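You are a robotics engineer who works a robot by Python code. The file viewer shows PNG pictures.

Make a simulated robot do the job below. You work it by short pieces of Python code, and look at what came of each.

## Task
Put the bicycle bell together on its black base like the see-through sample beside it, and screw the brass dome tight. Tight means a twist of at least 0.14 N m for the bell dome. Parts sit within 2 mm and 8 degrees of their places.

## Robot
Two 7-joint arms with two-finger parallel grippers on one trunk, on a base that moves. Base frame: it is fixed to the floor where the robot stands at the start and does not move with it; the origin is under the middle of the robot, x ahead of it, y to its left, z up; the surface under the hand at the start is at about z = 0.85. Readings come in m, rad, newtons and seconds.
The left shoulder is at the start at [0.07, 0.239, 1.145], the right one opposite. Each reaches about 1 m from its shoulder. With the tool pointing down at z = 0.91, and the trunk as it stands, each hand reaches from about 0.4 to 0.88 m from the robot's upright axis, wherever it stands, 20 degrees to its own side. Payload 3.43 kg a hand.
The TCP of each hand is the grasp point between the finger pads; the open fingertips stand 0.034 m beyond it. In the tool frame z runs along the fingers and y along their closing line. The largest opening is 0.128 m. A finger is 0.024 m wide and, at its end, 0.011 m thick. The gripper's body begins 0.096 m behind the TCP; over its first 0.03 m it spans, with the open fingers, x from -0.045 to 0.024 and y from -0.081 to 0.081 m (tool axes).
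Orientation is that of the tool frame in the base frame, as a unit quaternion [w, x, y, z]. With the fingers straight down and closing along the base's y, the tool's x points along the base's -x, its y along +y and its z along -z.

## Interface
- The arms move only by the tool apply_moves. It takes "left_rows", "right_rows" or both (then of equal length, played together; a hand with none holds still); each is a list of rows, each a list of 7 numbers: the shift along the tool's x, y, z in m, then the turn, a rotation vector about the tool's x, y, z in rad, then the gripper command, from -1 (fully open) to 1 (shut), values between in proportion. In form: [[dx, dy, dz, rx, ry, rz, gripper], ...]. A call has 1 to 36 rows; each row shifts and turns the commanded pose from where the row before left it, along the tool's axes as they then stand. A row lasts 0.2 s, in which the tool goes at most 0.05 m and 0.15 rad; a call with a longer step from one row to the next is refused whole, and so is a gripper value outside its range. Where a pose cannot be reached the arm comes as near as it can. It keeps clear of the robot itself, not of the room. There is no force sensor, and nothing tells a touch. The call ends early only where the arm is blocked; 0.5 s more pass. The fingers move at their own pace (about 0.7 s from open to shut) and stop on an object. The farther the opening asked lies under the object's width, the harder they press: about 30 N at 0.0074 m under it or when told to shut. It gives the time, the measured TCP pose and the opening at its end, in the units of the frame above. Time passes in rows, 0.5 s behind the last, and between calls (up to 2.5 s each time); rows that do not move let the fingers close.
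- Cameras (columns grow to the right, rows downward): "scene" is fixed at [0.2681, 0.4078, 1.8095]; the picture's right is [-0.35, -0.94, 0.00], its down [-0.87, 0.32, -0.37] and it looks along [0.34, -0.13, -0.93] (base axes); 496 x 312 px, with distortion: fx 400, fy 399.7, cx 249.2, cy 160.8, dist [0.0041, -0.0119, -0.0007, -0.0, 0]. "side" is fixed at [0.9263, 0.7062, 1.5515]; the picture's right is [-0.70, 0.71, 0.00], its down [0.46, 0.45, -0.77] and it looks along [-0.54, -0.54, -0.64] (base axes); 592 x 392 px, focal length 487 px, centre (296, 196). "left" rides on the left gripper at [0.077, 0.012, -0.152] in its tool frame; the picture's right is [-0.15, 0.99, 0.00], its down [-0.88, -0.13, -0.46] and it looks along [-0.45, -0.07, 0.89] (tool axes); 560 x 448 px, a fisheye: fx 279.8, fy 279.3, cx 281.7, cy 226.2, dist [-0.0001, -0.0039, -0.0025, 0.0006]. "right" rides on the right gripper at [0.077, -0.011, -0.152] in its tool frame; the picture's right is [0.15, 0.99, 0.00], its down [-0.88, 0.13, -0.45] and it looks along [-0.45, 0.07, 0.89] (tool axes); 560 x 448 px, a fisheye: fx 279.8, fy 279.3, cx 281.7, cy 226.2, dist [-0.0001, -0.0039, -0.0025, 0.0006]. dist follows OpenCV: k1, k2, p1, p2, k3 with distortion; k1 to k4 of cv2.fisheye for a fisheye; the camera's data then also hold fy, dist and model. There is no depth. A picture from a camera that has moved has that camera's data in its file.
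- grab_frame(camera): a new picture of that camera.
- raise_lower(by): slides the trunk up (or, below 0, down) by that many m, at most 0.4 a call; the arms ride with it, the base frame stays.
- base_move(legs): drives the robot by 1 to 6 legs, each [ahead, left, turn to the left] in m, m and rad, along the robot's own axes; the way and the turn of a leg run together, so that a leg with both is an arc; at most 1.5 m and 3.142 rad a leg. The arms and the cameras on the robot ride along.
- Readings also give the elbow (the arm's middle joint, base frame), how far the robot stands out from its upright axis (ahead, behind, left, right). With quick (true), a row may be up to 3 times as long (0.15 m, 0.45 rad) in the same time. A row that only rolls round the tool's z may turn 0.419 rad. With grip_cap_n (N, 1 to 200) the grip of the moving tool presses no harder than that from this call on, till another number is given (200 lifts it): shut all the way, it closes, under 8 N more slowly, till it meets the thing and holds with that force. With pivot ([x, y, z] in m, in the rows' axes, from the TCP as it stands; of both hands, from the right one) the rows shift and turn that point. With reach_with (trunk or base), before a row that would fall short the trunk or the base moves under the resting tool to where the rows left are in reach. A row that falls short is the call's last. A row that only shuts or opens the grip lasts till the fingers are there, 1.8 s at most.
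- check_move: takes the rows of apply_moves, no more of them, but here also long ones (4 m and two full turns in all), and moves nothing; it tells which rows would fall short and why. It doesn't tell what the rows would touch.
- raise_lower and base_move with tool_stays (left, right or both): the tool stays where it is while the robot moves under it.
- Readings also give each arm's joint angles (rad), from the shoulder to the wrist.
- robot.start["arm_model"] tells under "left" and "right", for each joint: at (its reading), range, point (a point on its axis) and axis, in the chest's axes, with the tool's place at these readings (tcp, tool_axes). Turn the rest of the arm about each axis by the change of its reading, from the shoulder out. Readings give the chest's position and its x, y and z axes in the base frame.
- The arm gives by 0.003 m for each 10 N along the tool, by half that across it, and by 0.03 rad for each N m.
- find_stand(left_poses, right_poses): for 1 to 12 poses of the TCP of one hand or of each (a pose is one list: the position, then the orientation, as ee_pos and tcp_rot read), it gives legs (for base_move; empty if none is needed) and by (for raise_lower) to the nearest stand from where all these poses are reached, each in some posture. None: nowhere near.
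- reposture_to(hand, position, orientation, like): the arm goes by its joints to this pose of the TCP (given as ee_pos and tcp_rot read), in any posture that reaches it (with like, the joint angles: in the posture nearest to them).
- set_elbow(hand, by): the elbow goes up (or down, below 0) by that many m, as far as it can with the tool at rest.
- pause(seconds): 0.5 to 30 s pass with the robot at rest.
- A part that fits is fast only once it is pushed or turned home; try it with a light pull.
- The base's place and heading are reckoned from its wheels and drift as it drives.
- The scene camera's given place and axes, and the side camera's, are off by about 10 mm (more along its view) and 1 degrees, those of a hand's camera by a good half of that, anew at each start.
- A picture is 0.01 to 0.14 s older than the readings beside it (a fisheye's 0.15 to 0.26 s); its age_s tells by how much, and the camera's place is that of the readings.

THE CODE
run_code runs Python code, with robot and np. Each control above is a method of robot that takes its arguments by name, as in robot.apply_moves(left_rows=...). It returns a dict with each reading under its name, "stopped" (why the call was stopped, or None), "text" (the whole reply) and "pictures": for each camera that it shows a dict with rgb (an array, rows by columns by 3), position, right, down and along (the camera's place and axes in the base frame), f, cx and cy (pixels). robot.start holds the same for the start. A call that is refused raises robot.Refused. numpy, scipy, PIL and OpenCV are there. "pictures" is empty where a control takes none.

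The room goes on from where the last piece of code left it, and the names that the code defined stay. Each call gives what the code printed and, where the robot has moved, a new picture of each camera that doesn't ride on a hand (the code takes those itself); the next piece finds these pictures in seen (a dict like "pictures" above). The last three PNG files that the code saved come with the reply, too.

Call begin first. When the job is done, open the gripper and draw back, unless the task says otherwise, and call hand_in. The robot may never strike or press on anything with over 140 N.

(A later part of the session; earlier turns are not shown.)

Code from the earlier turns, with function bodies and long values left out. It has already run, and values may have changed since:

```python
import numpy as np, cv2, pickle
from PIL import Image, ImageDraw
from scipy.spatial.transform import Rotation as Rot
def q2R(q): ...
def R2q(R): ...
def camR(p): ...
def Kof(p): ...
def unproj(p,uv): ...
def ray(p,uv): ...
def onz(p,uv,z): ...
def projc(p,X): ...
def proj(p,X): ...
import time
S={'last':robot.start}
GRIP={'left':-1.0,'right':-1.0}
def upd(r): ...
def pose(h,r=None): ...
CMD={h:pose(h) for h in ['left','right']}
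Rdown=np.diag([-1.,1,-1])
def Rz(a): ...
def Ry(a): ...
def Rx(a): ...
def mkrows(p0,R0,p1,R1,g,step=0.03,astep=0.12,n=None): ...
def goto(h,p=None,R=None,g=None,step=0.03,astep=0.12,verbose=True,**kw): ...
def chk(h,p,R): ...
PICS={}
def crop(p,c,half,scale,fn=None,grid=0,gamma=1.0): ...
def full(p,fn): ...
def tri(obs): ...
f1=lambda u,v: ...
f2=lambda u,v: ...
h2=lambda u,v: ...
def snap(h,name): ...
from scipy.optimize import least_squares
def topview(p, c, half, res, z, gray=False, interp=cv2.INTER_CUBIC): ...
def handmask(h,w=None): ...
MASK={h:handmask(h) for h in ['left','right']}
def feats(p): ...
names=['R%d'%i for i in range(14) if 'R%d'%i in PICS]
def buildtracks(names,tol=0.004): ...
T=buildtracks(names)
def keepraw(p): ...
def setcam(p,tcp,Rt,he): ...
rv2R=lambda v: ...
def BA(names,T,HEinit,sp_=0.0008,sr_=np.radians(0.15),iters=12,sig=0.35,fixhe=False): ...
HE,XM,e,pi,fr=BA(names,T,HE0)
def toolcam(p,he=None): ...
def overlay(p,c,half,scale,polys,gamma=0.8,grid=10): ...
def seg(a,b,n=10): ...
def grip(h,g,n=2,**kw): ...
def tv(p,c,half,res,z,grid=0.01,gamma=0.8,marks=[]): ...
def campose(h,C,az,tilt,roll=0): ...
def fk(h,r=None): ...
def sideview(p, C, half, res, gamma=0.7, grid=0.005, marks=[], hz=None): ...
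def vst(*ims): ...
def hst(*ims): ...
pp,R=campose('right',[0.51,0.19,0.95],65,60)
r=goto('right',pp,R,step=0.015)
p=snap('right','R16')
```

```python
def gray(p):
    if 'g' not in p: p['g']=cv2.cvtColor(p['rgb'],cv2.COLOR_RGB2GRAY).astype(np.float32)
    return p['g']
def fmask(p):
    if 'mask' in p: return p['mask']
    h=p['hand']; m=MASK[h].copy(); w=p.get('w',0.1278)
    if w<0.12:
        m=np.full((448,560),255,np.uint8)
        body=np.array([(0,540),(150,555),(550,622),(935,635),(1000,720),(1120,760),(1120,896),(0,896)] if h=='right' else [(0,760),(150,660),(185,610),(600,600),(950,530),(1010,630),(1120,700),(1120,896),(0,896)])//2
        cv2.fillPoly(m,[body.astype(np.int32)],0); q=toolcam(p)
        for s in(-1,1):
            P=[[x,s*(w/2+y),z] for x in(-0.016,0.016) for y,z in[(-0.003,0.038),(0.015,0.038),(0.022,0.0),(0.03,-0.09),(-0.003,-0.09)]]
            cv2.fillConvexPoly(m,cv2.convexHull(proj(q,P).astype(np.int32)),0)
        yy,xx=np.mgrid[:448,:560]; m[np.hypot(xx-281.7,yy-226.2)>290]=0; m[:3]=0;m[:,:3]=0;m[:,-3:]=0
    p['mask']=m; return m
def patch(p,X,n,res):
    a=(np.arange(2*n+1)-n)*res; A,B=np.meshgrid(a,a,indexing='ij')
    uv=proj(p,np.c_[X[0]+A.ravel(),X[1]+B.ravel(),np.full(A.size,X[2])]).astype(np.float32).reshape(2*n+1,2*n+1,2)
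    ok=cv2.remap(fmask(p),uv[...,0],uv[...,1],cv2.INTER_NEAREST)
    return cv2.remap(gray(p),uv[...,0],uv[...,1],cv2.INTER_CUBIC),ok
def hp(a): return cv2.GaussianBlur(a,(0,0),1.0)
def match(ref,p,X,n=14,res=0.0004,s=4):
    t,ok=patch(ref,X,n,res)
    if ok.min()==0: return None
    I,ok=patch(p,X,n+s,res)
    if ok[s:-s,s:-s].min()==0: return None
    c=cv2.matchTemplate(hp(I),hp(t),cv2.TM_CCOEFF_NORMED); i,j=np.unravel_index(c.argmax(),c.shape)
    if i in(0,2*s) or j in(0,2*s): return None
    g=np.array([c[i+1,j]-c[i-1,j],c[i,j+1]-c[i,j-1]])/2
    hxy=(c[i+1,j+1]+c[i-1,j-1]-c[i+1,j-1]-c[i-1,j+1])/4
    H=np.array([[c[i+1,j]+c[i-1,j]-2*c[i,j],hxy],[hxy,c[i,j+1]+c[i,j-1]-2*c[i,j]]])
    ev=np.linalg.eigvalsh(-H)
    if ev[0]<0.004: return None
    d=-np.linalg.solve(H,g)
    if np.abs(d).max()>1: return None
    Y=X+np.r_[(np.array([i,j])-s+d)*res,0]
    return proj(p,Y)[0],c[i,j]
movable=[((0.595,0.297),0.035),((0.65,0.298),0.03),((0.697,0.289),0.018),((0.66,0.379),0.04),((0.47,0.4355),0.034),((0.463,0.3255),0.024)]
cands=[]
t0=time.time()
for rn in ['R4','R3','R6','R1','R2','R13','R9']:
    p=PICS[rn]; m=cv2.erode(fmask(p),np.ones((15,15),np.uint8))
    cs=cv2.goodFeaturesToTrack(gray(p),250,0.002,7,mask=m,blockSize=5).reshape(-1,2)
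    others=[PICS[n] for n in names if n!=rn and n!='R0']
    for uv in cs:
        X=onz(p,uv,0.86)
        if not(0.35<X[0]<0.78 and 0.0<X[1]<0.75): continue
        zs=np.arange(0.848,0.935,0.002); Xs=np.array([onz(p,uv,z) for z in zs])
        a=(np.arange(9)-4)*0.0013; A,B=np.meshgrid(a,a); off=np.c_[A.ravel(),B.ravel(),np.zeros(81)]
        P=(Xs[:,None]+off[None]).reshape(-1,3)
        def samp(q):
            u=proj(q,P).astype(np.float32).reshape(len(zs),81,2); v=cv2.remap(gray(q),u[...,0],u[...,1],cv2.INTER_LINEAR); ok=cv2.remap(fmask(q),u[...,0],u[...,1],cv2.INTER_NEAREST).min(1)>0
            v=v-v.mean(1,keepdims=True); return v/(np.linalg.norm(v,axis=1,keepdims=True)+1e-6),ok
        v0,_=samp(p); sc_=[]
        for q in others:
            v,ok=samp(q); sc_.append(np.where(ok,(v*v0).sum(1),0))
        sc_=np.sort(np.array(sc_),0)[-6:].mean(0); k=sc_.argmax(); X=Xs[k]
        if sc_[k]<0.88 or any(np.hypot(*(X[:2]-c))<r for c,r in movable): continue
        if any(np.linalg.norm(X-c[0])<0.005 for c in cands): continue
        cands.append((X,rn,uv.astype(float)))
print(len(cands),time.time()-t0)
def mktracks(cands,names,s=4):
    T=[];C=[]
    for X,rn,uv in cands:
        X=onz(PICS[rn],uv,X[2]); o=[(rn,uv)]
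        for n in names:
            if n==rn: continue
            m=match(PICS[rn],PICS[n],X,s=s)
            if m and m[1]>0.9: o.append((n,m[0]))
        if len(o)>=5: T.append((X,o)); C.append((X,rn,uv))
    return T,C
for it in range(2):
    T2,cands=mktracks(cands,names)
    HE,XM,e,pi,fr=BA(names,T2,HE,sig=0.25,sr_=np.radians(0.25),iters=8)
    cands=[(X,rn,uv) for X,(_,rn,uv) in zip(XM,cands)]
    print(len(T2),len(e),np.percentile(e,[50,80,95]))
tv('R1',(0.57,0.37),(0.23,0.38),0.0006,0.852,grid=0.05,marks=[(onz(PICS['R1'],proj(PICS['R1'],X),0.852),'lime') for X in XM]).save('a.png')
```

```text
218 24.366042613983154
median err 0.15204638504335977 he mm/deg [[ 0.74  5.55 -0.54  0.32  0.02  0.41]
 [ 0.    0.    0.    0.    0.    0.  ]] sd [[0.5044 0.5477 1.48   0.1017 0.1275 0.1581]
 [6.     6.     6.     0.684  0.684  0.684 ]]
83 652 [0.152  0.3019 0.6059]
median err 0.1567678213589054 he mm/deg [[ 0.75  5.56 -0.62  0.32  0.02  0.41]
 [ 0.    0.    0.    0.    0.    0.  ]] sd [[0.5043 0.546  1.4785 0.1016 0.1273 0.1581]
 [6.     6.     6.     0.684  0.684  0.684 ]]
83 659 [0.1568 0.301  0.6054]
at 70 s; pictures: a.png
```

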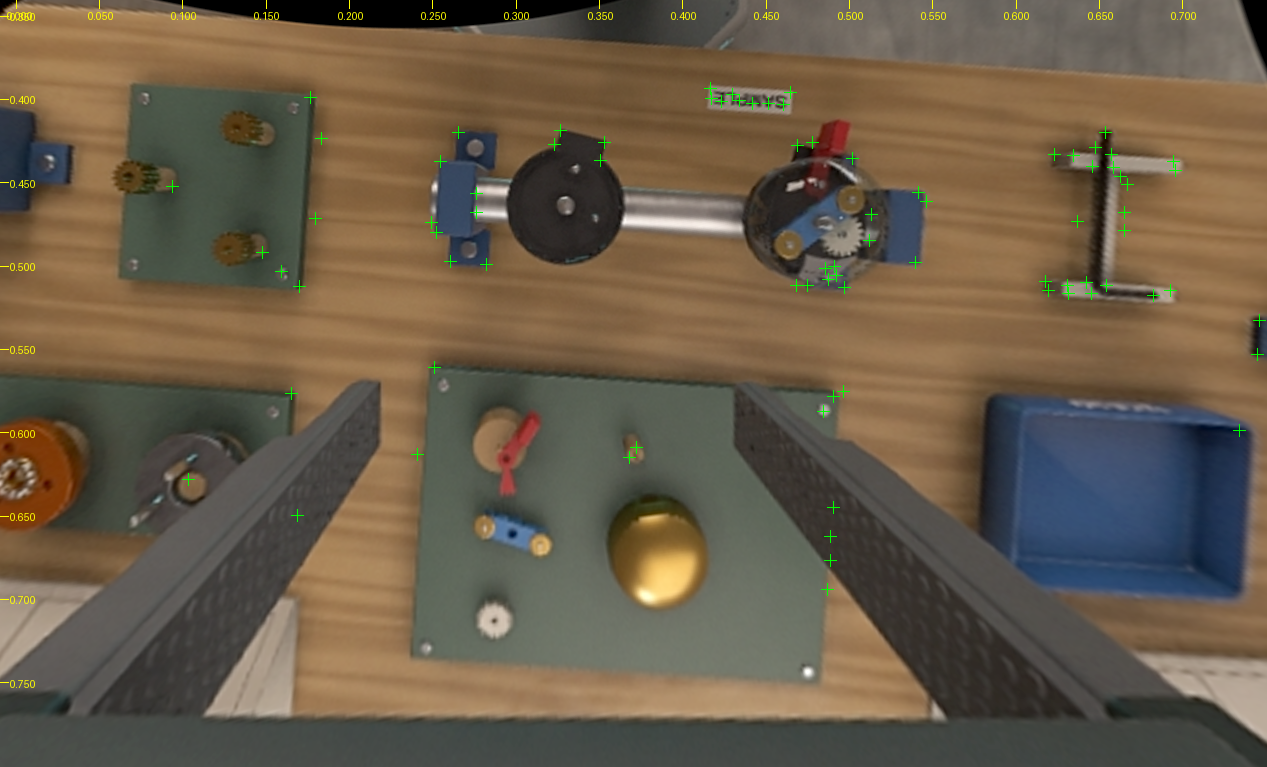

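```python
c2=[]
for X,o in T:
    X,_=tri(o)
    if not(0.35<X[0]<0.85 and -0.05<X[1]<0.8) or X[2]>0.95: continue
    if any(np.hypot(*(X[:2]-c))<r for c,r in movable): continue
    if any(np.linalg.norm(X-c[0])<0.004 for c in cands+c2): continue
    n,uv=min(o,key=lambda a:np.linalg.norm(PICS[a[0]]['position']-X)); c2.append((X,n,uv))
print(len(c2))
allc=cands+c2
for it in range(2):
    T2,allc=mktracks(allc,names)
    HE,XM,e,pi,fr=BA(names,T2+T,HE,sig=0.25,sr_=np.radians(0.25),iters=8)
    allc=[(X,rn,uv) for X,(_,rn,uv) in zip(XM,allc)]
    print(len(T2),len(e),np.percentile(e,[50,80,95]))
err=np.array([np.sqrt(np.mean(e[pi==j]**2)) for j in range(len(T2))])
LM=[(XM[j],[n for (n,uv),ee in zip(T2[j][1],e[pi==j]) if ee<0.35]) for j in range(len(T2)) if err[j]<0.45]
LM=[l for l in LM if len(l[1])>=4]; print('LM',len(LM))
def localize(p,excl=None,verbose=True,search=(14,5,3),thr=0.85,init=True):
    if isinstance(p,str): p=PICS[p]
    keepraw(p); he=HE[p['hand']]; P0,R0=p['raw']; x=np.zeros(6)
    if not init: x=np.r_[p['T'][0]-P0,Rot.from_matrix(p['T'][1]@R0.T).as_rotvec()]
    def ap(x): setcam(p,P0+x[:3],rv2R(x[3:])@R0,he)
    for s in search:
        ap(x); Xs=[];U=[]
        for X,ns in LM:
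            uv=proj(p,X)[0]
            if not(8<uv[0]<552 and 8<uv[1]<440) or fmask(p)[int(uv[1]),int(uv[0])]==0: continue
            d=p['position']-X; d/=np.linalg.norm(d)
            ns=[n for n in ns if n!=excl]
            n=max(ns,key=lambda n:(PICS[n]['position']-X)@d/np.linalg.norm(PICS[n]['position']-X)-0.3*np.linalg.norm(PICS[n]['position']-X))
            m=match(PICS[n],p,X,s=s)
            if m and m[1]>thr: Xs.append(X);U.append(m[0])
        Xs=np.array(Xs);U=np.array(U)
        if len(Xs)<6: print('few landmarks',len(Xs)); return None
        for c in ([2,1,0.5,0.4] if s>5 else [0.5,0.35,0.35]):
            ap(x); r0=np.linalg.norm(proj(p,Xs)-U,axis=1); w=1/np.sqrt(1+(r0/c)**2)
            def f(x):
                ap(x); return np.r_[((proj(p,Xs)-U)*w[:,None]).ravel()/0.22,x[:3]/0.0009,x[3:]/np.radians([0.2,0.2,0.5])]
            sol=least_squares(f,x,x_scale=1e-3,diff_step=None,method='lm'); x=sol.x
    ap(x); r0=np.linalg.norm(proj(p,Xs)-U,axis=1)
    sdv=np.sqrt(np.diag(np.linalg.inv(sol.jac.T@sol.jac)))
    if verbose: print('loc n=%d med=%.2f'%(len(Xs),np.median(r0)),'tcp',p['T'][0],'d mm',(x[:3]*1e3).round(1),'deg',np.degrees(x[3:]).round(2),'sd',(sdv[:3]*1e3).round(2))
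    return p['T']
for n in ['R4','R6','R13','R12','R3']:
    q=dict(PICS[n]); T0=q['T']; localize(q,excl=n); print(n,((q['T'][0]-T0[0])*1e3).round(2))
for n in ['G0','G2','G4','R15','R16']: localize(n)
```

```text
367
median err 0.20944349660532838 he mm/deg [[ 0.68  5.36 -0.51  0.34  0.08  0.35]
 [ 0.    0.    0.    0.    0.    0.  ]] sd [[0.4739 0.5181 1.4535 0.0963 0.1224 0.1526]
 [6.     6.     6.     0.684  0.684  0.684 ]]
148 3370 [0.2094 0.5177 1.7429]
median err 0.21046722145768726 he mm/deg [[ 0.68  5.37 -0.48  0.34  0.08  0.35]
 [ 0.    0.    0.    0.    0.    0.  ]] sd [[0.4739 0.5181 1.4536 0.0964 0.1224 0.1526]
 [6.     6.     6.     0.684  0.684  0.684 ]]
140 3344 [0.2105 0.5225 1.7376]
LM 122
loc n=57 med=0.15 tcp [0.544  0.3202 0.9165] d mm [-0.2  0.1  0.5] deg [ 0.1  -0.01 -0.01] sd [0.05 0.06 0.09]
R4 [ 0.16 -0.04 -0.23]
loc n=20 med=0.32 tcp [0.6791 0.3006 0.9795] d mm [-0.6 -0.1 -0.1] deg [-0.    0.12 -0.06] sd [0.28 0.21 0.26]
R6 [ 0.1   0.15 -0.14]
loc n=108 med=0.19 tcp [0.5003 0.399  1.001 ] d mm [-0.2 -0.8 -0.2] deg [ 0.02  0.15 -0.02] sd [0.11 0.07 0.07]
R13 [ 0.04  0.   -0.06]
loc n=84 med=0.14 tcp [0.4993 0.3813 1.001 ] d mm [-0.3 -0.1  0.6] deg [ 0.04  0.02 -0.08] sd [0.13 0.08 0.09]
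R12 [ 0.17 -0.08 -0.13]
loc n=82 med=0.19 tcp [0.5445 0.4396 0.9179] d mm [0.3 0.6 0.7] deg [ 0.09 -0.08 -0.  ] sd [0.05 0.04 0.07]
R3 [-0.02  0.16  0.16]
loc n=42 med=0.22 tcp [0.6999 0.45   1.0229] d mm [ 0.2 -0.3  0.3] deg [ 0.   -0.21 -0.09] sd [0.27 0.17 0.23]
loc n=42 med=0.18 tcp [0.6994 0.4502 1.0225] d mm [ 0.2 -1.1  1.8] deg [-0.07 -0.1  -0.07] sd [0.27 0.17 0.24]
loc n=40 med=0.25 tcp [0.6997 0.4504 1.0223] d mm [ 0.2 -1.1  1.6] deg [-0.05 -0.11 -0.1 ] sd [0.3  0.19 0.28]
few landmarks 4
few landmarks 2
at 70 s; pictures: none, as the robot has not moved
```

```python
for X,ns in LM:
    if np.hypot(X[0]-0.463,X[1]-0.3255)<0.045 or np.hypot(X[0]-0.47,X[1]-0.4355)<0.045: print(X,len(ns))
tv('R4',(0.460,0.327),(0.036,0.034),0.00007,0.9185,grid=0.005,gamma=0.6).save('a.png')
tv('R3',(0.462,0.437),(0.042,0.034),0.00007,0.927,grid=0.005,gamma=0.7).save('b.png')
hst(tv('R6',(0.60,0.298),(0.028,0.022),0.00007,0.875,grid=0.005),vst(tv('R6',(0.65,0.298),(0.014,0.024),0.00007,0.868,grid=0.005),tv('R6',(0.698,0.289),(0.014,0.024),0.00007,0.868,grid=0.005))).save('c.png')
```

```text
[0.4283 0.3241 0.9215] 8
[0.4335 0.3444 0.9203] 5
[0.4671 0.4783 0.9051] 6
at 70 s; pictures: a.png, b.png, c.png
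```

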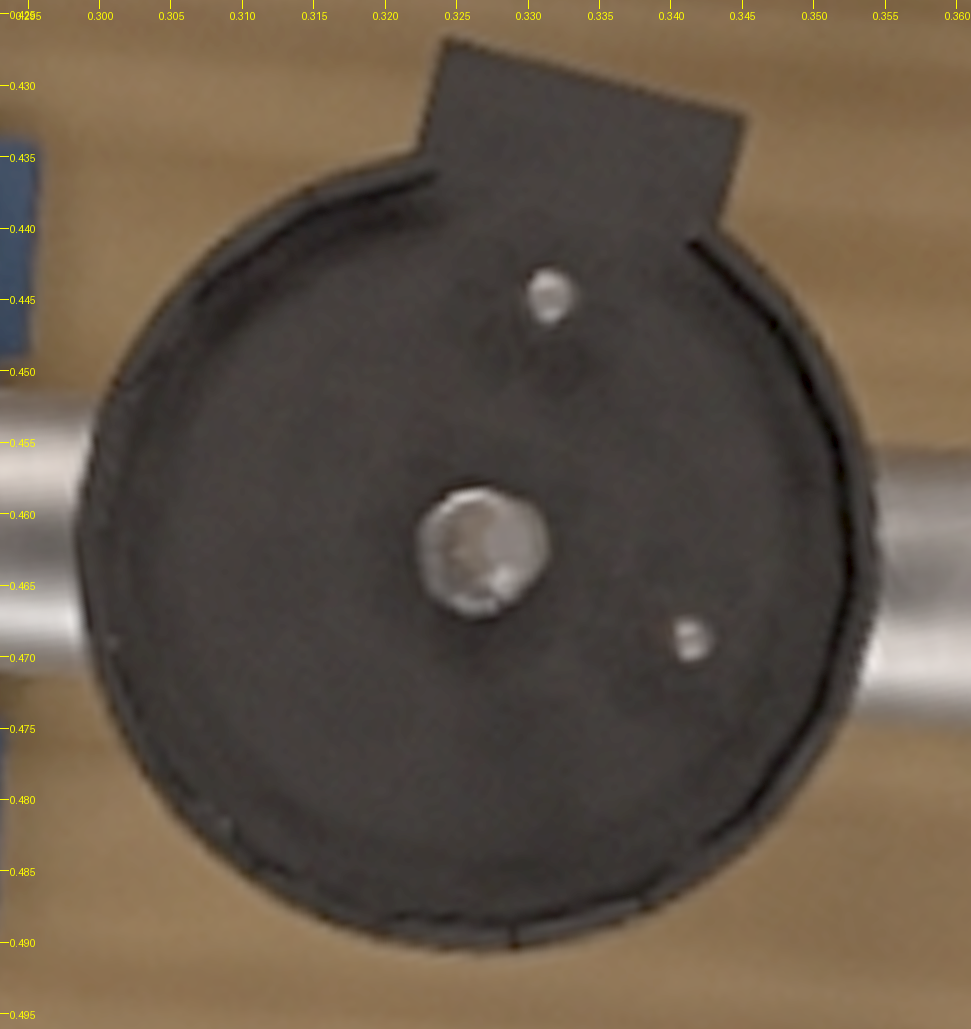

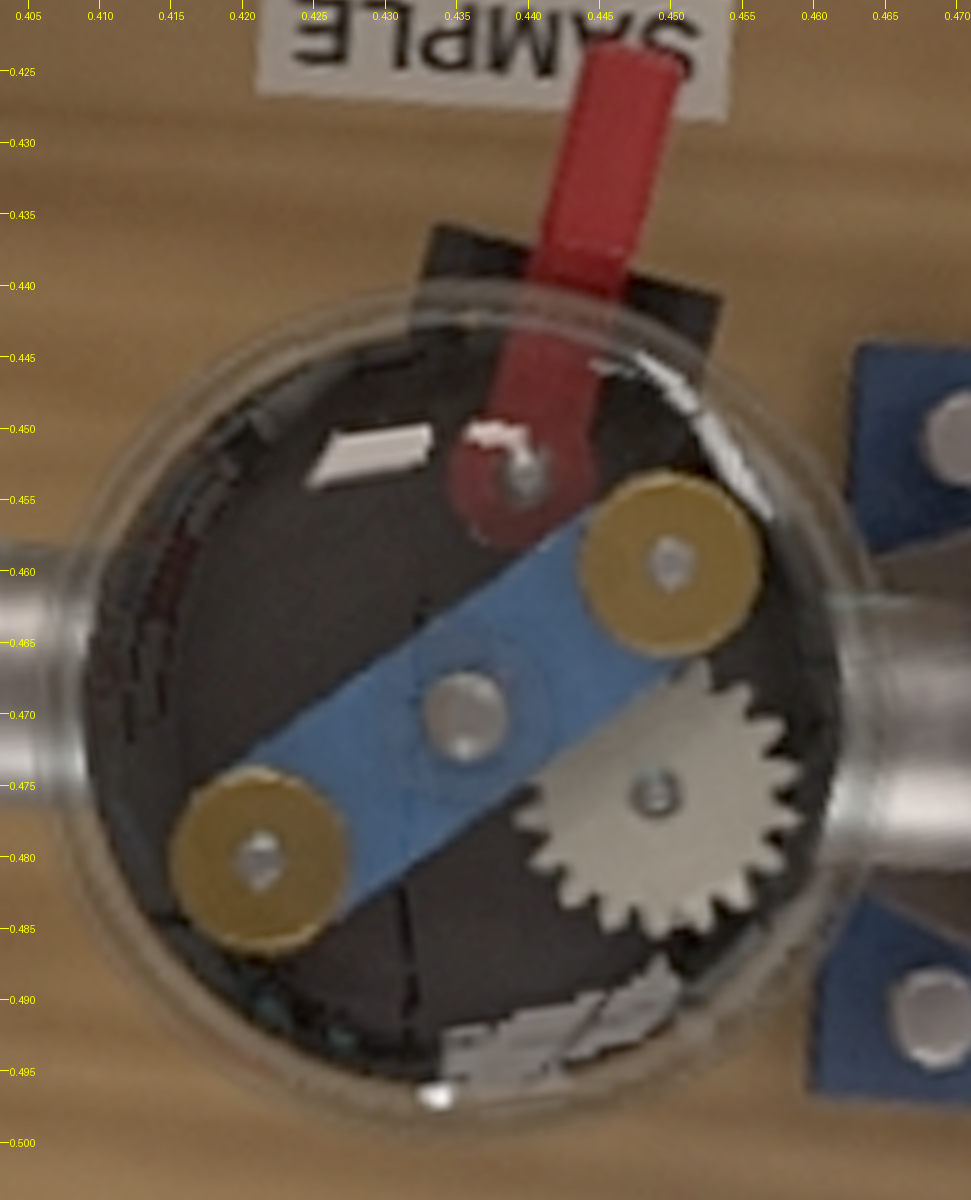

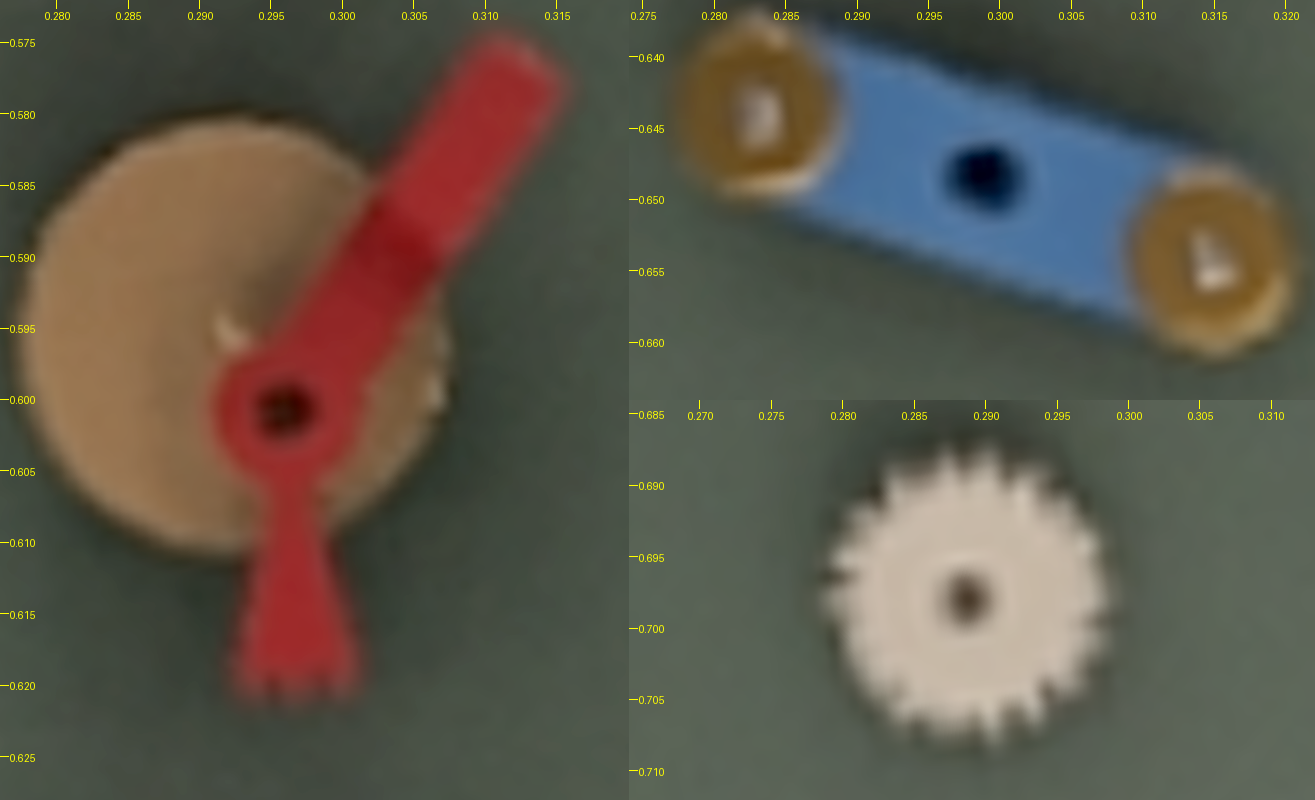

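```python
pp,R=campose('right',[0.51,0.19,1.10],65,60); goto('right',pp,R)
print(chk('right',[0.535,0.37,1.03],Rdown))
r=goto('right',[0.535,0.37,1.03],Rdown); print(r['right_joint angles'],fk('right')[3])
goto('right',[0.535,0.37,0.93],step=0.02)
cnt=[0]
def look(h='right',verbose=False,name=None):
    cnt[0]+=1; n=name or 'V%d'%cnt[0]; p=snap(h,n); Tt=localize(p,verbose=verbose)
    if Tt is not None:
        print(n,'true',(Tt[0]*1e3).round(2),'true-cmd',((Tt[0]-CMD[h][0])*1e3).round(2),np.degrees(Rot.from_matrix(Tt[1]@CMD[h][1].T).as_rotvec()).round(2),'w',p['w'])
    return p
def nudge(h,d,dyaw=0,**kw):
    goto(h,CMD[h][0]+np.array(d)*1e-3,Rz(dyaw)@CMD[h][1],verbose=False,**kw)
look(verbose=True); look()
for d in [(0,0,0),(0.4,0,0),(0.4,0,0),(-0.4,0,0),(-0.4,0,0),(0,0.4,0),(0,0.4,0),(0,-0.4,0),(0,-0.4,0),(0,0,-1),(0,0,-1),(0,0,1),(0,0,1)]:
    nudge('right',d); print(d,end=' '); look()
```

```text
right at [0.5762 0.3486 1.091 ] err mm [-0.2  0.5 -0.3] rot err deg [ 0.02 -0.05  0.09] w 0.0
every row is in reach
right at [0.5361 0.3713 1.0293] err mm [ 1.1  1.3 -0.7] rot err deg [ 0.34 -0.46  0.11] w 0.0
[2.231, 0.318, -2.072, 1.927, -1.04, 1.15, -1.81] [0.426  0.0692 1.3886]
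right at [0.5367 0.3715 0.9315] err mm [1.7 1.5 1.5] rot err deg [ 0.   -0.23  0.  ] w 0.0
loc n=84 med=0.13 tcp [0.5363 0.3703 0.9309] d mm [ 1.2 -0.2  1.5] deg [-0.03 -0.   -0.11] sd [0.05 0.05 0.07]
V1 true [536.26 370.3  930.91] true-cmd [1.26 0.3  0.91] [ 0.01 -0.11  0.08] w 0.0
V2 true [536.25 370.3  930.91] true-cmd [1.25 0.3  0.91] [ 0.01 -0.11  0.08] w 0.0
(0, 0, 0) V3 true [535.51 369.93 930.1 ] true-cmd [ 0.51 -0.07  0.1 ] [ 0.03 -0.21  0.1 ] w 0.0
(0.4, 0, 0) V4 true [535.63 369.66 930.11] true-cmd [ 0.23 -0.34  0.11] [ 0.03 -0.19  0.08] w 0.0
(0.4, 0, 0) V5 true [535.62 369.72 930.32] true-cmd [-0.18 -0.28  0.32] [ 0.04 -0.2   0.08] w 0.0
(-0.4, 0, 0) V6 true [536.4  370.63 930.51] true-cmd [1.   0.63 0.51] [ 0.05 -0.21  0.07] w 0.0
(-0.4, 0, 0) V7 true [536.33 370.63 930.49] true-cmd [1.33 0.63 0.49] [ 0.04 -0.23  0.07] w 0.0
(0, 0.4, 0) V8 true [534.97 370.37 930.68] true-cmd [-0.03 -0.03  0.68] [ 0.06 -0.21  0.08] w 0.0
(0, 0.4, 0) V9 true [534.75 370.72 929.9 ] true-cmd [-0.25 -0.08 -0.1 ] [ 0.05 -0.21  0.08] w 0.0
(0, -0.4, 0) V10 true [535.64 371.65 930.09] true-cmd [0.64 1.25 0.09] [ 0.05 -0.19  0.09] w 0.0
(0, -0.4, 0) V11 true [535.11 371.08 930.31] true-cmd [0.11 1.08 0.31] [ 0.05 -0.22  0.08] w 0.0
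(0, 0, -1) V12 true [535.5  370.44 930.11] true-cmd [0.5  0.44 1.11] [ 0.07 -0.22  0.06] w 0.0
(0, 0, -1) V13 true [534.59 370.16 928.46] true-cmd [-0.41  0.16  0.46] [ 0.04 -0.21  0.08] w 0.0
(0, 0, 1) V14 true [534.78 370.51 928.64] true-cmd [-0.22  0.51 -0.36] [ 0.03 -0.19  0.07] w 0.0
(0, 0, 1) V15 true [535.02 369.58 928.86] true-cmd [ 0.02 -0.42 -1.14] [ 0.06 -0.22  0.06] w 0.0
at 84 s; pictures: scene, side
```

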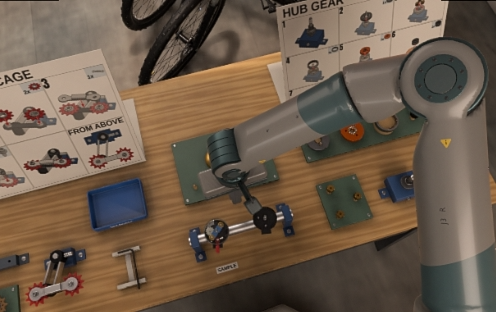

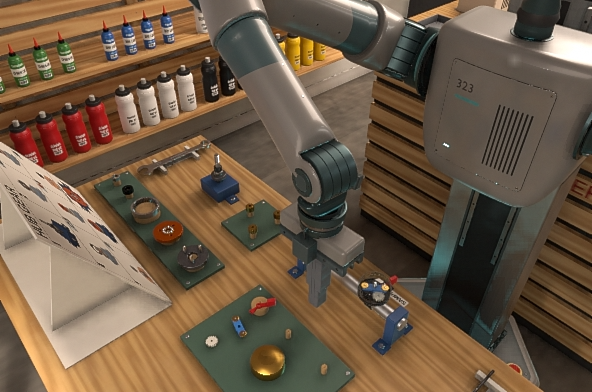

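```python
def rows(h,rs,**kw):
    r=upd(robot.apply_moves(**{h+'_rows':[list(map(float,a)) for a in rs]},**kw))
    if r['stopped']: print('STOPPED',r['stopped'],r['text'])
    return r
Z=lambda h:[0,0,0,0,0,0,GRIP[h]]
def info(): 
    r=S['last']; print('      ',r['right_ee_pos'],r['right_joint angles'],r['chest position'],r['t'])
for i in range(2): upd(robot.pause(seconds=1.0)); print('pause',end=' '); look(); info()
for i in range(4): rows('right',[Z('right')]); print('zero',end=' '); look(); info()
for i in range(2): rows('right',[Z('right')]*8); print('zero8',end=' '); look(); info()
for d in [(0.4,0,0),(0.4,0,0),(0,0.4,0),(0,0.4,0)]:
    p0,R0=CMD['right']; p1=p0+np.array(d)*1e-3
    rows('right',mkrows(p0,R0,p1,R0,1)+[Z('right')]*6); CMD['right']=(p1,R0); print(d,'+6',end=' '); look(); info()
```

```text
pause V16 true [534.65 370.32 930.09] true-cmd [-0.35  0.32  0.09] [ 0.05 -0.23  0.08] w 0.0
       [0.5353, 0.3714, 0.9309] [2.107, 0.269, -2.189, 1.976, -1.213, 0.984, -1.71] [0.0236, 0.4193, 1.1456] 84.7
pause V17 true [534.65 370.3  930.09] true-cmd [-0.35  0.3   0.09] [ 0.05 -0.23  0.08] w 0.0
       [0.5353, 0.3714, 0.9308] [2.107, 0.269, -2.189, 1.976, -1.213, 0.984, -1.71] [0.0236, 0.4193, 1.1456] 85.7
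zero V18 true [534.67 370.28 930.08] true-cmd [-0.33  0.28  0.08] [ 0.05 -0.22  0.08] w 0.0
       [0.5353, 0.3714, 0.9308] [2.107, 0.269, -2.189, 1.976, -1.213, 0.984, -1.71] [0.0236, 0.4193, 1.1456] 85.9
zero V19 true [534.64 370.3  930.09] true-cmd [-0.36  0.3   0.09] [ 0.05 -0.24  0.07] w 0.0
       [0.5353, 0.3714, 0.9308] [2.107, 0.269, -2.189, 1.976, -1.213, 0.984, -1.71] [0.0236, 0.4193, 1.1456] 86.2
zero V20 true [534.67 370.3  930.08] true-cmd [-0.33  0.3   0.08] [ 0.05 -0.23  0.08] w 0.0
       [0.5353, 0.3714, 0.9308] [2.107, 0.269, -2.189, 1.976, -1.213, 0.984, -1.71] [0.0236, 0.4193, 1.1456] 86.5
zero V21 true [534.66 370.3  930.09] true-cmd [-0.34  0.3   0.09] [ 0.06 -0.23  0.08] w 0.0
       [0.5353, 0.3714, 0.9308] [2.107, 0.269, -2.189, 1.976, -1.213, 0.984, -1.71] [0.0236, 0.4193, 1.1456] 86.8
zero8 V22 true [534.65 370.31 930.08] true-cmd [-0.35  0.31  0.08] [ 0.05 -0.23  0.08] w 0.0
       [0.5353, 0.3714, 0.9308] [2.107, 0.269, -2.189, 1.976, -1.213, 0.984, -1.71] [0.0236, 0.4193, 1.1456] 88.5
zero8 V23 true [534.68 370.29 930.07] true-cmd [-0.32  0.29  0.07] [ 0.05 -0.21  0.08] w 0.0
       [0.5353, 0.3714, 0.9308] [2.107, 0.269, -2.189, 1.976, -1.213, 0.984, -1.71] [0.0236, 0.4193, 1.1456] 90.2
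(0.4, 0, 0) +6 V24 true [534.66 370.31 930.09] true-cmd [-0.74  0.31  0.09] [ 0.05 -0.23  0.08] w 0.0
       [0.5353, 0.3714, 0.9308] [2.107, 0.269, -2.189, 1.976, -1.213, 0.984, -1.71] [0.0236, 0.4193, 1.1456] 91.7
(0.4, 0, 0) +6 V25 true [535.72 370.22 930.35] true-cmd [-0.08  0.22  0.35] [ 0.04 -0.2   0.07] w 0.0
       [0.5365, 0.3711, 0.9309] [2.105, 0.269, -2.187, 1.972, -1.211, 0.986, -1.714] [0.0236, 0.4193, 1.1456] 93.2
(0, 0.4, 0) +6 V26 true [535.69 370.24 930.41] true-cmd [-0.11 -0.16  0.41] [ 0.04 -0.22  0.07] w 0.0
       [0.5365, 0.3711, 0.931] [2.107, 0.269, -2.187, 1.972, -1.211, 0.986, -1.714] [0.0236, 0.4193, 1.1456] 94.7
(0, 0.4, 0) +6 V27 true [535.74 371.55 930.53] true-cmd [-0.06  0.75  0.53] [ 0.03 -0.2   0.08] w 0.0
       [0.5357, 0.3726, 0.9298] [2.105, 0.267, -2.185, 1.97, -1.21, 0.986, -1.712] [0.0236, 0.4193, 1.1456] 96.2
at 96 s; pictures: scene, side
```

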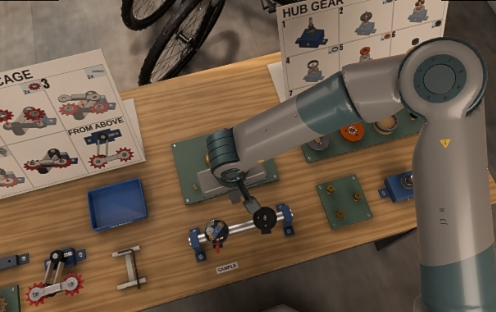

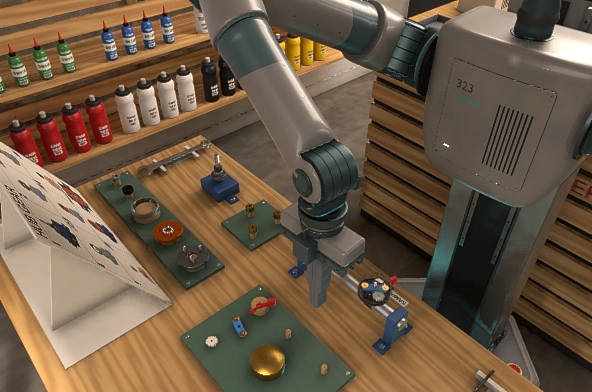

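```python
def settle(t=0.8): upd(robot.pause(seconds=t))
def via(h,p,R=None,off=(0,0,2)):
    p0,R0=CMD[h]; R=R0 if R is None else R; p=np.array(p,float); m=p+np.array(off)*1e-3
    rows(h,mkrows(p0,R0,m,R,GRIP[h])+[Z(h)]+mkrows(m,R,p,R,GRIP[h])+[Z(h)]); CMD[h]=(p,R); settle()
for k in range(6):
    via('right',CMD['right'][0]+[0.0002,0,0]); look()
def trunk(by):
    r=upd(robot.raise_lower(by=float(by)))
    if r['stopped']: print('STOPPED',r['stopped'])
    for h in CMD: CMD[h]=(CMD[h][0]+[0,0,by],CMD[h][1])
    return r
for by in [-0.002,-0.001,-0.0005,-0.005,0.003]:
    try:
        trunk(by); settle(); print('trunk',by,end=' '); look(); info()
    except robot.Refused as ex: print(by,ex)
rows('right',[Z('right')]); settle(); look(); info()
via('right',CMD['right'][0]); look(); info()
```

```text
V28 true [535.93 371.83 930.77] true-cmd [-0.07  1.03  0.77] [ 0.05 -0.22  0.07] w 0.0
V29 true [535.82 371.25 930.01] true-cmd [-0.38  0.45  0.01] [ 0.04 -0.22  0.08] w 0.0
V30 true [536.08 371.65 930.31] true-cmd [-0.32  0.85  0.31] [ 0.03 -0.21  0.08] w 0.0
V31 true [536.74 371.07 929.89] true-cmd [ 0.14  0.27 -0.11] [ 0.05 -0.22  0.07] w 0.0
V32 true [537.01 371.5  930.1 ] true-cmd [0.21 0.7  0.1 ] [ 0.05 -0.25  0.08] w 0.0
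V33 true [537.53 370.94 930.53] true-cmd [0.53 0.14 0.53] [ 0.03 -0.22  0.08] w 0.0
trunk -0.002 V34 true [537.29 371.24 928.75] true-cmd [0.29 0.44 0.75] [ 0.04 -0.23  0.08] w 0.0
       [0.537, 0.3715, 0.9291] [2.096, 0.269, -2.182, 1.967, -1.216, 0.991, -1.712] [0.0236, 0.4193, 1.1456] 108.6
trunk -0.001 V35 true [537.29 370.65 927.3 ] true-cmd [ 0.29 -0.15  0.3 ] [ 0.03 -0.24  0.08] w 0.0
       [0.5369, 0.3713, 0.9273] [2.105, 0.269, -2.187, 1.967, -1.21, 0.986, -1.717] [0.0228, 0.4186, 1.1428] 110.4
trunk -0.0005 V36 true [537.29 370.64 927.34] true-cmd [ 0.29 -0.16  0.84] [ 0.03 -0.25  0.08] w 0.0
       [0.5369, 0.3713, 0.9274] [2.105, 0.269, -2.187, 1.967, -1.21, 0.986, -1.717] [0.0228, 0.4186, 1.1428] 111.7
trunk -0.005 V37 true [537.03 370.9  922.4 ] true-cmd [0.03 0.1  0.9 ] [ 0.04 -0.24  0.07] w 0.0
       [0.5376, 0.3716, 0.9227] [2.103, 0.267, -2.189, 1.967, -1.21, 0.984, -1.716] [0.0236, 0.4194, 1.1393] 113.3
trunk 0.003 V38 true [537.68 370.84 924.67] true-cmd [0.68 0.04 0.17] [ 0.04 -0.23  0.06] w 0.0
       [0.5384, 0.3715, 0.9256] [2.107, 0.269, -2.187, 1.965, -1.206, 0.988, -1.721] [0.0236, 0.4194, 1.1393] 114.8
V39 true [537.64 370.89 924.64] true-cmd [0.64 0.09 0.14] [ 0.03 -0.24  0.08] w 0.0
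       [0.5384, 0.3715, 0.9256] [2.107, 0.269, -2.187, 1.965, -1.206, 0.988, -1.721] [0.0236, 0.4194, 1.1393] 115.8
V40 true [537.57 370.27 924.91] true-cmd [ 0.57 -0.53  0.41] [ 0.03 -0.25  0.07] w 0.0
       [0.5381, 0.371, 0.9251] [2.107, 0.271, -2.185, 1.967, -1.206, 0.99, -1.721] [0.0236, 0.4194, 1.1393] 117.6
at 118 s; pictures: scene, side
```

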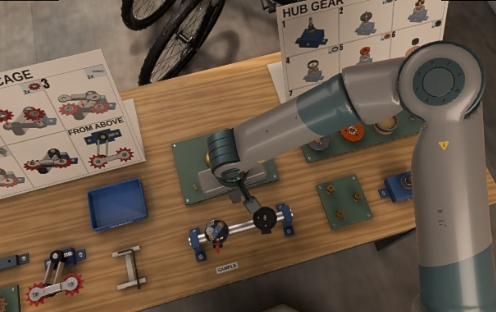

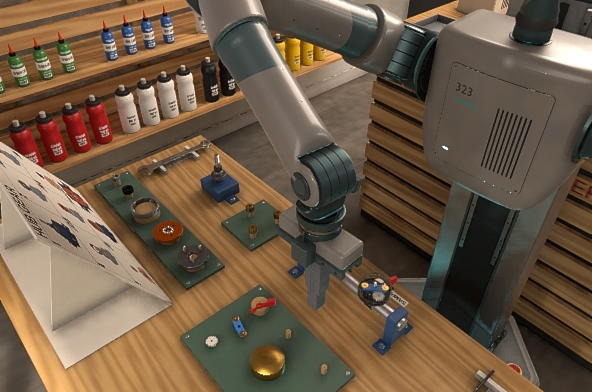

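```python
XL=np.array([l[0] for l in LM]); lab=XL[(XL[:,0]<0.41)&(XL[:,1]>0.40)&(XL[:,1]<0.48)]; print('label z',lab[:,2])
print(np.histogram(XM[:,2],bins=np.arange(0.848,0.864,0.0005)))
goto('right',[0.535,0.371,0.892],step=0.01); settle(); look()
for z in np.arange(0.889,0.8795,-0.001):
    goto('right',[0.535,0.371,z],verbose=False); settle(); p=look()
    if p['T'][0][2]-z>0.0018: break
goto('right',[0.535,0.371,0.93],step=0.01)
```

```text
label z [0.852  0.852  0.852  0.852  0.852  0.852  0.852  0.852  0.8521 0.8519 0.852  0.852  0.852  0.852  0.8521 0.8521 0.852  0.852  0.8519]
(array([ 4,  1,  0,  5, 10, 15, 26, 48, 49, 28, 32, 20, 15, 15, 12, 13,  4,  2, 10, 14,  4, 10,  8,  4,  3, 10,  9,  9,  7,  6, 12,  8]), array([0.848 , 0.8485, 0.849 , 0.8495, 0.85  , 0.8505, 0.851 , 0.8515, 0.852 , 0.8525, 0.853 , 0.8535, 0.854 , 0.8545, 0.855 , 0.8555, 0.856 ,
       0.8565, 0.857 , 0.8575, 0.858 , 0.8585, 0.859 , 0.8595, 0.86  , 0.8605, 0.861 , 0.8615, 0.862 , 0.8625, 0.863 , 0.8635, 0.864 ]))
right at [0.5355 0.3716 0.8925] err mm [0.5 0.6 0.5] rot err deg [ 0.   -0.23  0.  ] w 0.0
V41 true [535.07 370.77 892.59] true-cmd [ 0.07 -0.23  0.59] [ 0.03 -0.23  0.07] w 0.0
V42 true [534.8  371.01 889.78] true-cmd [-0.2   0.01  0.78] [ 0.03 -0.22  0.07] w 0.0
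V43 true [535.39 370.95 887.96] true-cmd [ 0.39 -0.05 -0.04] [ 0.05 -0.25  0.08] w 0.0
V44 true [535.39 370.93 888.  ] true-cmd [ 0.39 -0.07  1.  ] [ 0.05 -0.27  0.08] w 0.0
V45 true [536.03 370.85 887.16] true-cmd [ 1.03 -0.15  1.16] [ 0.06 -0.26  0.08] w 0.0
V46 true [536.27 370.47 885.86] true-cmd [ 1.27 -0.53  0.86] [ 0.05 -0.26  0.08] w 0.0
V47 true [535.44 369.98 884.64] true-cmd [ 0.44 -1.02  0.64] [ 0.07 -0.27  0.08] w 0.0
V48 true [534.94 370.66 883.87] true-cmd [-0.06 -0.34  0.87] [ 0.03 -0.27  0.09] w 0.0
V49 true [535.02 370.67 883.84] true-cmd [ 0.02 -0.33  1.84] [ 0.03 -0.14  0.11] w 0.0
right at [0.5351 0.3705 0.9299] err mm [ 0.1 -0.5 -0.1] rot err deg [ 0.   -0.34  0.  ] w 0.0
at 132 s; pictures: scene, side
```

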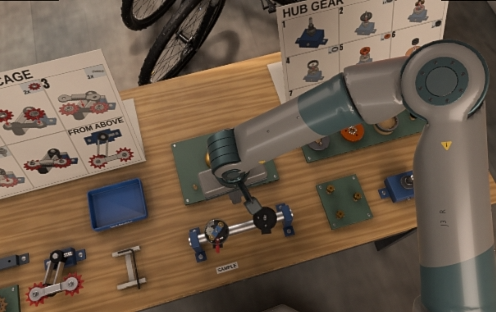

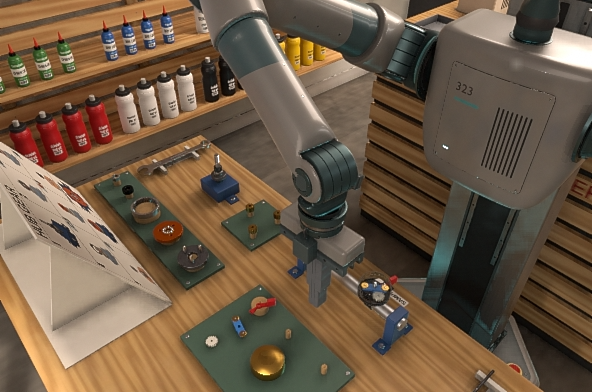

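```python
TIP=0.0321
def circ(c,r,z,n=60): 
    a=np.linspace(0,2*np.pi,n); return np.c_[c[0]+r*np.cos(a),c[1]+r*np.sin(a),np.full(n,z)]
# edge based circle fit
def edgepts(p,c,r,z,angs,w=0.0015,sign=0,ch=None):
    s=np.linspace(-w,w,41); out=[]
    G=gray(p) if ch is None else ch(p['rgb'].astype(np.float32))
    for a in angs:
        prof=0
        for da in(-0.02,0,0.02):
            d=np.array([np.cos(a+da),np.sin(a+da)]); P=np.c_[c[0]+(r+s)*d[0],c[1]+(r+s)*d[1],np.full(41,z)]
            uv=proj(p,P).astype(np.float32); prof=prof+cv2.remap(G,uv[None,:,0],uv[None,:,1],cv2.INTER_CUBIC)[0]/3
        if not(2<uv[20,0]<557 and 2<uv[20,1]<445) or fmask(p)[int(uv[20,1]),int(uv[20,0])]==0: continue
        g=np.gradient(cv2.GaussianBlur(prof[None],(0,0),2)[0]); g=np.abs(g) if sign==0 else g*sign
        k=g[3:-3].argmax()+3
        if g[k]<0.7 or k in(3,37): continue
        dk=0.5*(g[k-1]-g[k+1])/(g[k-1]-2*g[k]+g[k+1]); rr=r+s[k]+dk*(s[1]-s[0])
        out.append(proj(p,[c[0]+rr*np.cos(a),c[1]+rr*np.sin(a),z])[0])
    return np.array(out).reshape(-1,2)
def fitcircle(obs,x0,fixz=False,fixr=False):
    def f(x):
        z=x0[3] if fixz else x[3]; r=x0[2] if fixr else x[2]
        return np.concatenate([(np.linalg.norm(onz(p,uv,z).reshape(-1,3)[:,:2]-x[:2],axis=1)-r)*1e3 for p,uv in obs if len(uv)]+[(x-x0)*1e-1])
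    s=least_squares(f,x0,loss='cauchy',f_scale=0.12,x_scale=1e-3); return s.x,np.median(np.abs(s.fun))
x=np.array([0.46276,0.3261,0.0275,0.9225])
for it in range(2):
    obs=[]
    for n in ['R1','R2','R3','R4','R5','R7','R8','R9','R10','R11','R12','R13','V1','V41']:
        p=PICS[n]; d=p['position'][:2]-x[:2]
        angs=[a for a in np.radians(np.arange(0,360,4)) if d@[np.cos(a),np.sin(a)]<0.022 and not 140<np.degrees(a)<192]
        obs.append((p,edgepts(p,x[:2],x[2],x[3],angs,sign=1)))
    x,m=fitcircle(obs,x); print(x*1e3,m,[len(o[1]) for o in obs])
RIM=x.copy()
C0=RIM[:2]; PL=C0+[-0.0167,0.0044]; PG=C0+[0.0058,0.0136]
ZF=RIM[3]-0.003
def basemodel():
    return [(circ(C0,RIM[2],RIM[3]),'lime'),(circ(PL,0.0018,ZF),'cyan'),(circ(PL,0.0018,ZF+0.0075),'cyan'),(circ(PG,0.0015,ZF),'cyan'),(circ(PG,0.0015,ZF+0.008),'cyan'),(circ(C0,0.0036,ZF),'yellow'),(circ(C0,0.0036,ZF+0.004),'yellow'),(circ(C0,0.0026,ZF+0.0225),'yellow')]
def ov(p,X,half,scale,model,**k):
    if isinstance(p,str): p=PICS[p]
    return overlay(p,proj(p,X)[0],half,scale,[(proj(p,P),c) for P,c in model],**k)
vst(hst(*[ov(n,[0.458,0.331,0.925],36,9,basemodel(),gamma=0.6) for n in ['R4','R3']]),hst(*[ov(n,[0.458,0.331,0.925],36,9,basemodel(),gamma=0.6) for n in ['V41','R10']])).save('a.png')
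```

```text
[462.7479 325.8277  26.9311 925.4919] 0.11685906818707965 [78, 39, 38, 78, 25, 39, 35, 13, 27, 38, 61, 52, 52, 49]
[462.7434 325.8128  26.8933 925.7529] 0.0933697629009779 [78, 35, 41, 78, 26, 39, 36, 14, 25, 37, 61, 53, 46, 49]
at 132 s; pictures: a.png
```

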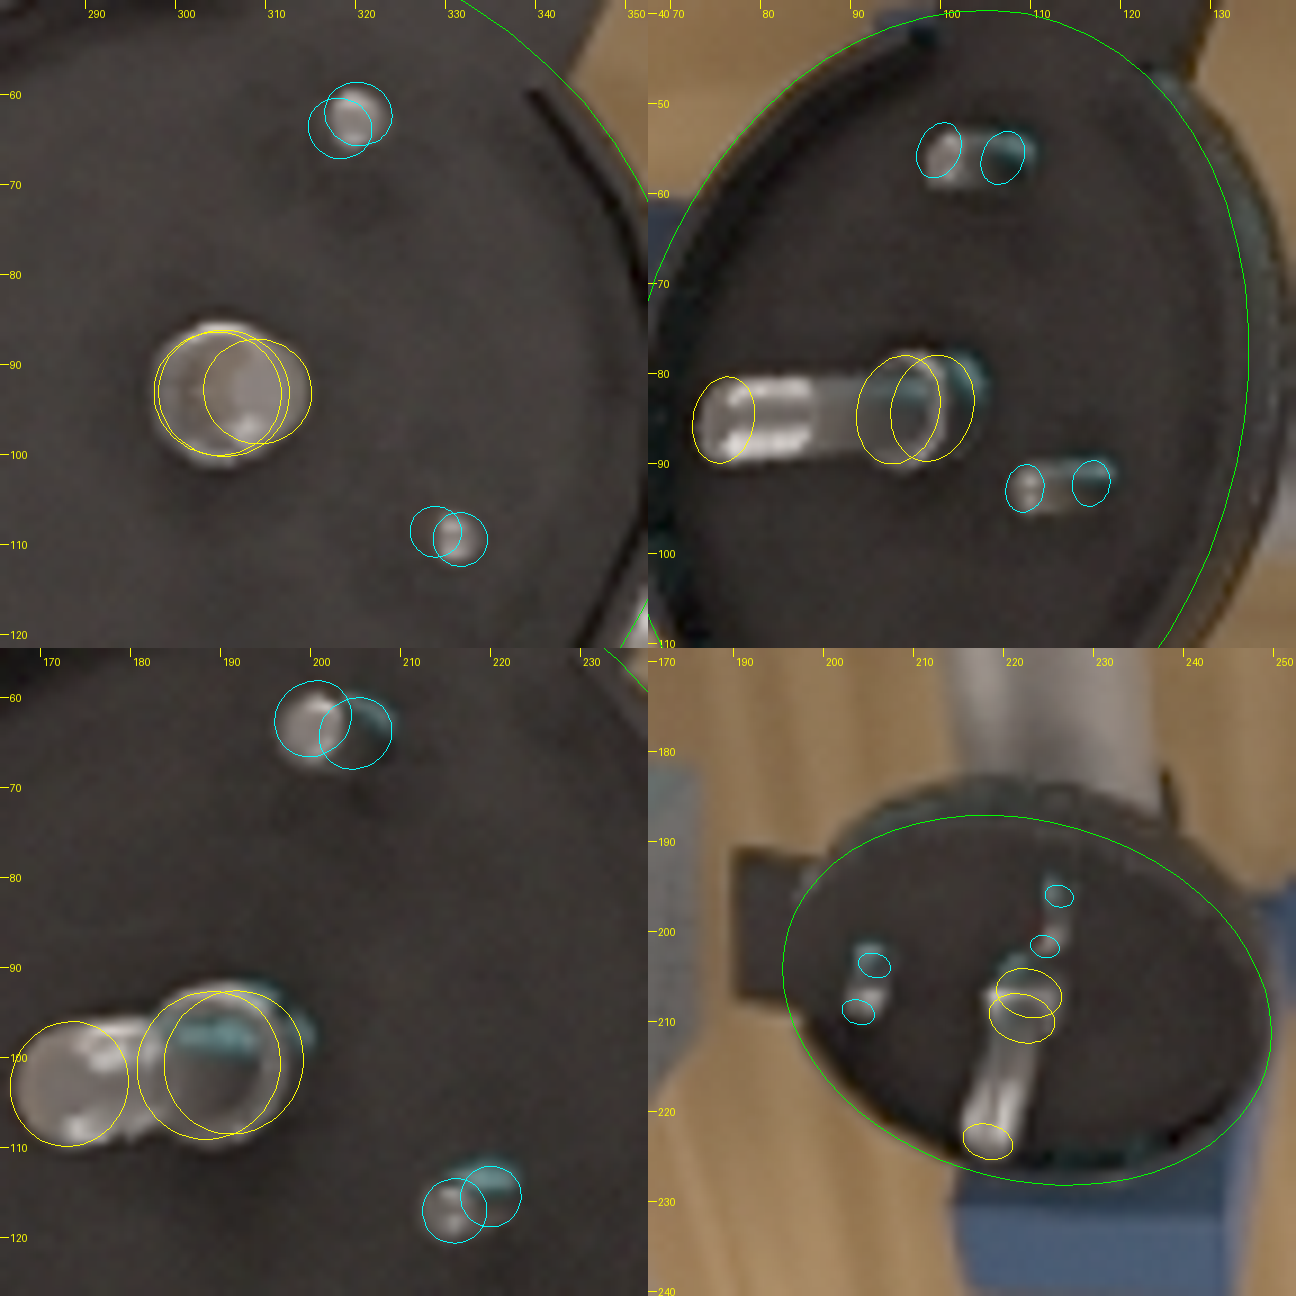

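```python
def blob(p,X,r=0.0045,res=0.0002,dark=False,ch=None,frac=0.5):
    if isinstance(p,str): p=PICS[p]
    X=np.array(X,float)
    for it in range(3):
        n=int(r/res); im,uv,xs,ys=topview(p,X[:2],n*res,res,X[2])
        if cv2.remap(fmask(p),uv[...,0],uv[...,1],cv2.INTER_NEAREST).min()==0: return None
        g=im.astype(float); g=g.mean(2) if ch is None else ch(g)
        if dark: g=-g
        A,B=np.meshgrid(xs-X[0],ys-X[1],indexing='ij'); rr=np.hypot(A,B)
        bg=np.median(g[(rr>0.8*r)&(rr<r)]); fg=np.percentile(g[rr<0.5*r],60)
        w=np.clip((g-bg)/(fg-bg)-frac+0.25,0,0.5)*(rr<0.9*r)
        X[:2]+=[(w*A).sum()/w.sum(),(w*B).sum()/w.sum()]
    return proj(p,X)[0]
def triblob(X,ns,**k):
    X=np.array(X,float)
    for it in range(2):
        o=[(n,blob(n,X,**k)) for n in ns]; o=[a for a in o if a[1] is not None and np.isfinite(a[1]).all()]
        X,e=tri(o); e=np.linalg.norm(e,axis=1)
        o=[a for a,ee in zip(o,e) if ee<max(0.3,2.0*np.median(e))]; X,e=tri(o)
    return X,len(o),np.abs(e).max()
good=names[1:]+['G0','V1']
red=lambda g:g[...,0]
SCR={}
for k,X in dict(A=[0.5671,0.2594,0.863],B=[0.581,0.4793,0.863],C=[0.718,0.2497,0.863],D=[0.7318,0.4694,0.863]).items():
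    SCR[k],n,e=triblob(X,good,ch=red); print(k,SCR[k],n,e)
GH=triblob([0.698,0.2887,0.869],good,r=0.004,dark=True); print('gear hole',GH)
RH=triblob([0.6485,0.299,0.869],good,r=0.0048,dark=True,ch=lambda g:g[...,2]); print('rotor hole',RH)
LH=triblob([0.6008,0.296,0.877],good,r=0.004,dark=True,ch=red); print('lever hole',LH)
p=PICS['R16']; setcam(p,*p['raw'],HE['right'])
P=[SCR['A'],SCR['B'],SCR['C'],SCR['D'],GH[0],RH[0],LH[0],np.r_[C0,0.9448]]
vst(*[hst(*[ov(p,X,12,12,[(X,'lime')],grid=5) for X in P[i:i+4]]) for i in (0,4)]).save('a.png')
```

```text
A [0.5676 0.2585 0.8613] 11 0.6
B [0.5816 0.4794 0.862 ] 12 0.3
C [0.7197 0.2488 0.8612] 5 0.4
D [0.7337 0.47   0.8616] 7 0.1
gear hole (array([0.698 , 0.2887, 0.8687]), 6, np.float64(0.2))
rotor hole (array([0.6486, 0.2988, 0.8692]), 9, np.float64(0.3))
lever hole (array([0.6009, 0.2959, 0.8795]), 10, np.float64(0.2))
at 132 s; pictures: a.png
```

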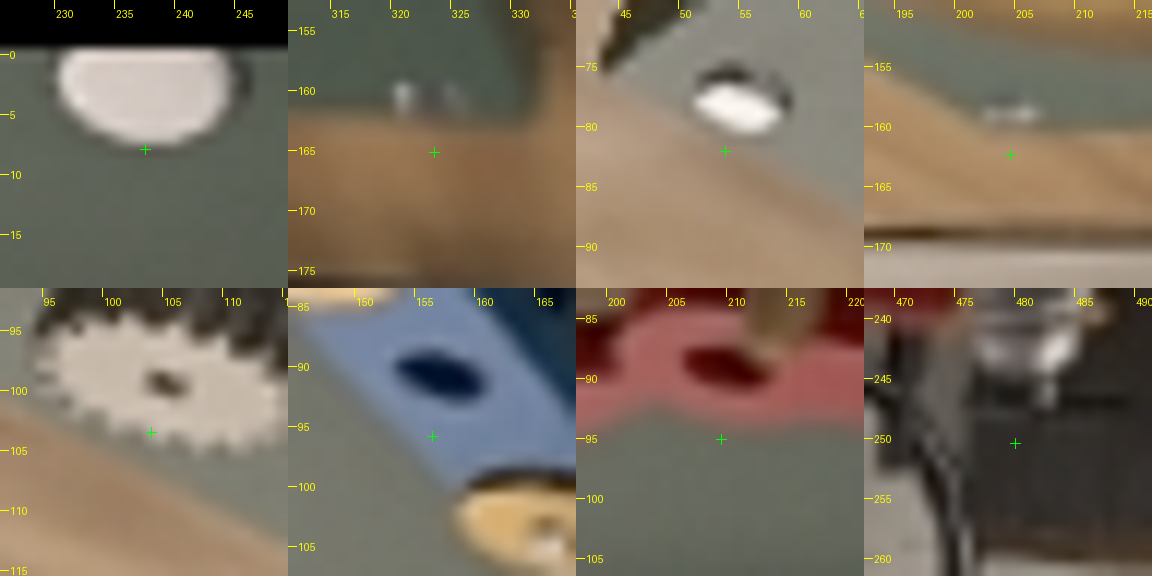

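```python
def pnp(p,P,U,sig=0.4):
    keepraw(p); P0,R0=p['raw']; he=HE[p['hand']]
    def f(x):
        setcam(p,P0+x[:3],rv2R(x[3:])@R0,he); return np.r_[(proj(p,P)-U).ravel()/sig,x[:3]/0.004,x[3:]/0.015]
    s=least_squares(f,np.zeros(6),x_scale=1e-3); f(s.x); print((s.x[:3]*1e3).round(1),np.degrees(s.x[3:]).round(2),(proj(p,P)-U).round(1).tolist())
U=np.array([(237.5,2.2),(323.0,161.0),(54.9,78.4),(204.9,158.9),(105.4,99.4),(157.2,90.9),(210.1,89.1),(480.5,244.3)])
p=PICS['R16']; pnp(p,np.array(P),U)
vst(sideview(p,np.r_[C0,0.932],(0.036,0.02),0.00006,gamma=0.55,grid=0.002),sideview(p,[0.4698,0.4353,0.934],(0.045,0.02),0.000075,gamma=0.55,grid=0.002)).save('b.png')
vst(sideview(p,[0.6009,0.2959,0.880],(0.032,0.014),0.00006,grid=0.002),hst(sideview(p,[0.6486,0.2988,0.867],(0.018,0.014),0.00006,grid=0.002),sideview(p,[0.698,0.2887,0.866],(0.014,0.014),0.00006,grid=0.002))).save('c.png')
```

```text
[-0.3  0.3  3.5] [ 0.33 -0.16 -0.07] [[0.2, 0.3], [0.9, 0.3], [-0.1, -0.4], [0.2, -0.1], [-0.6, -0.3], [-0.1, 0.1], [-0.2, 0.4], [-0.1, -0.4]]
at 132 s; pictures: b.png, c.png
```

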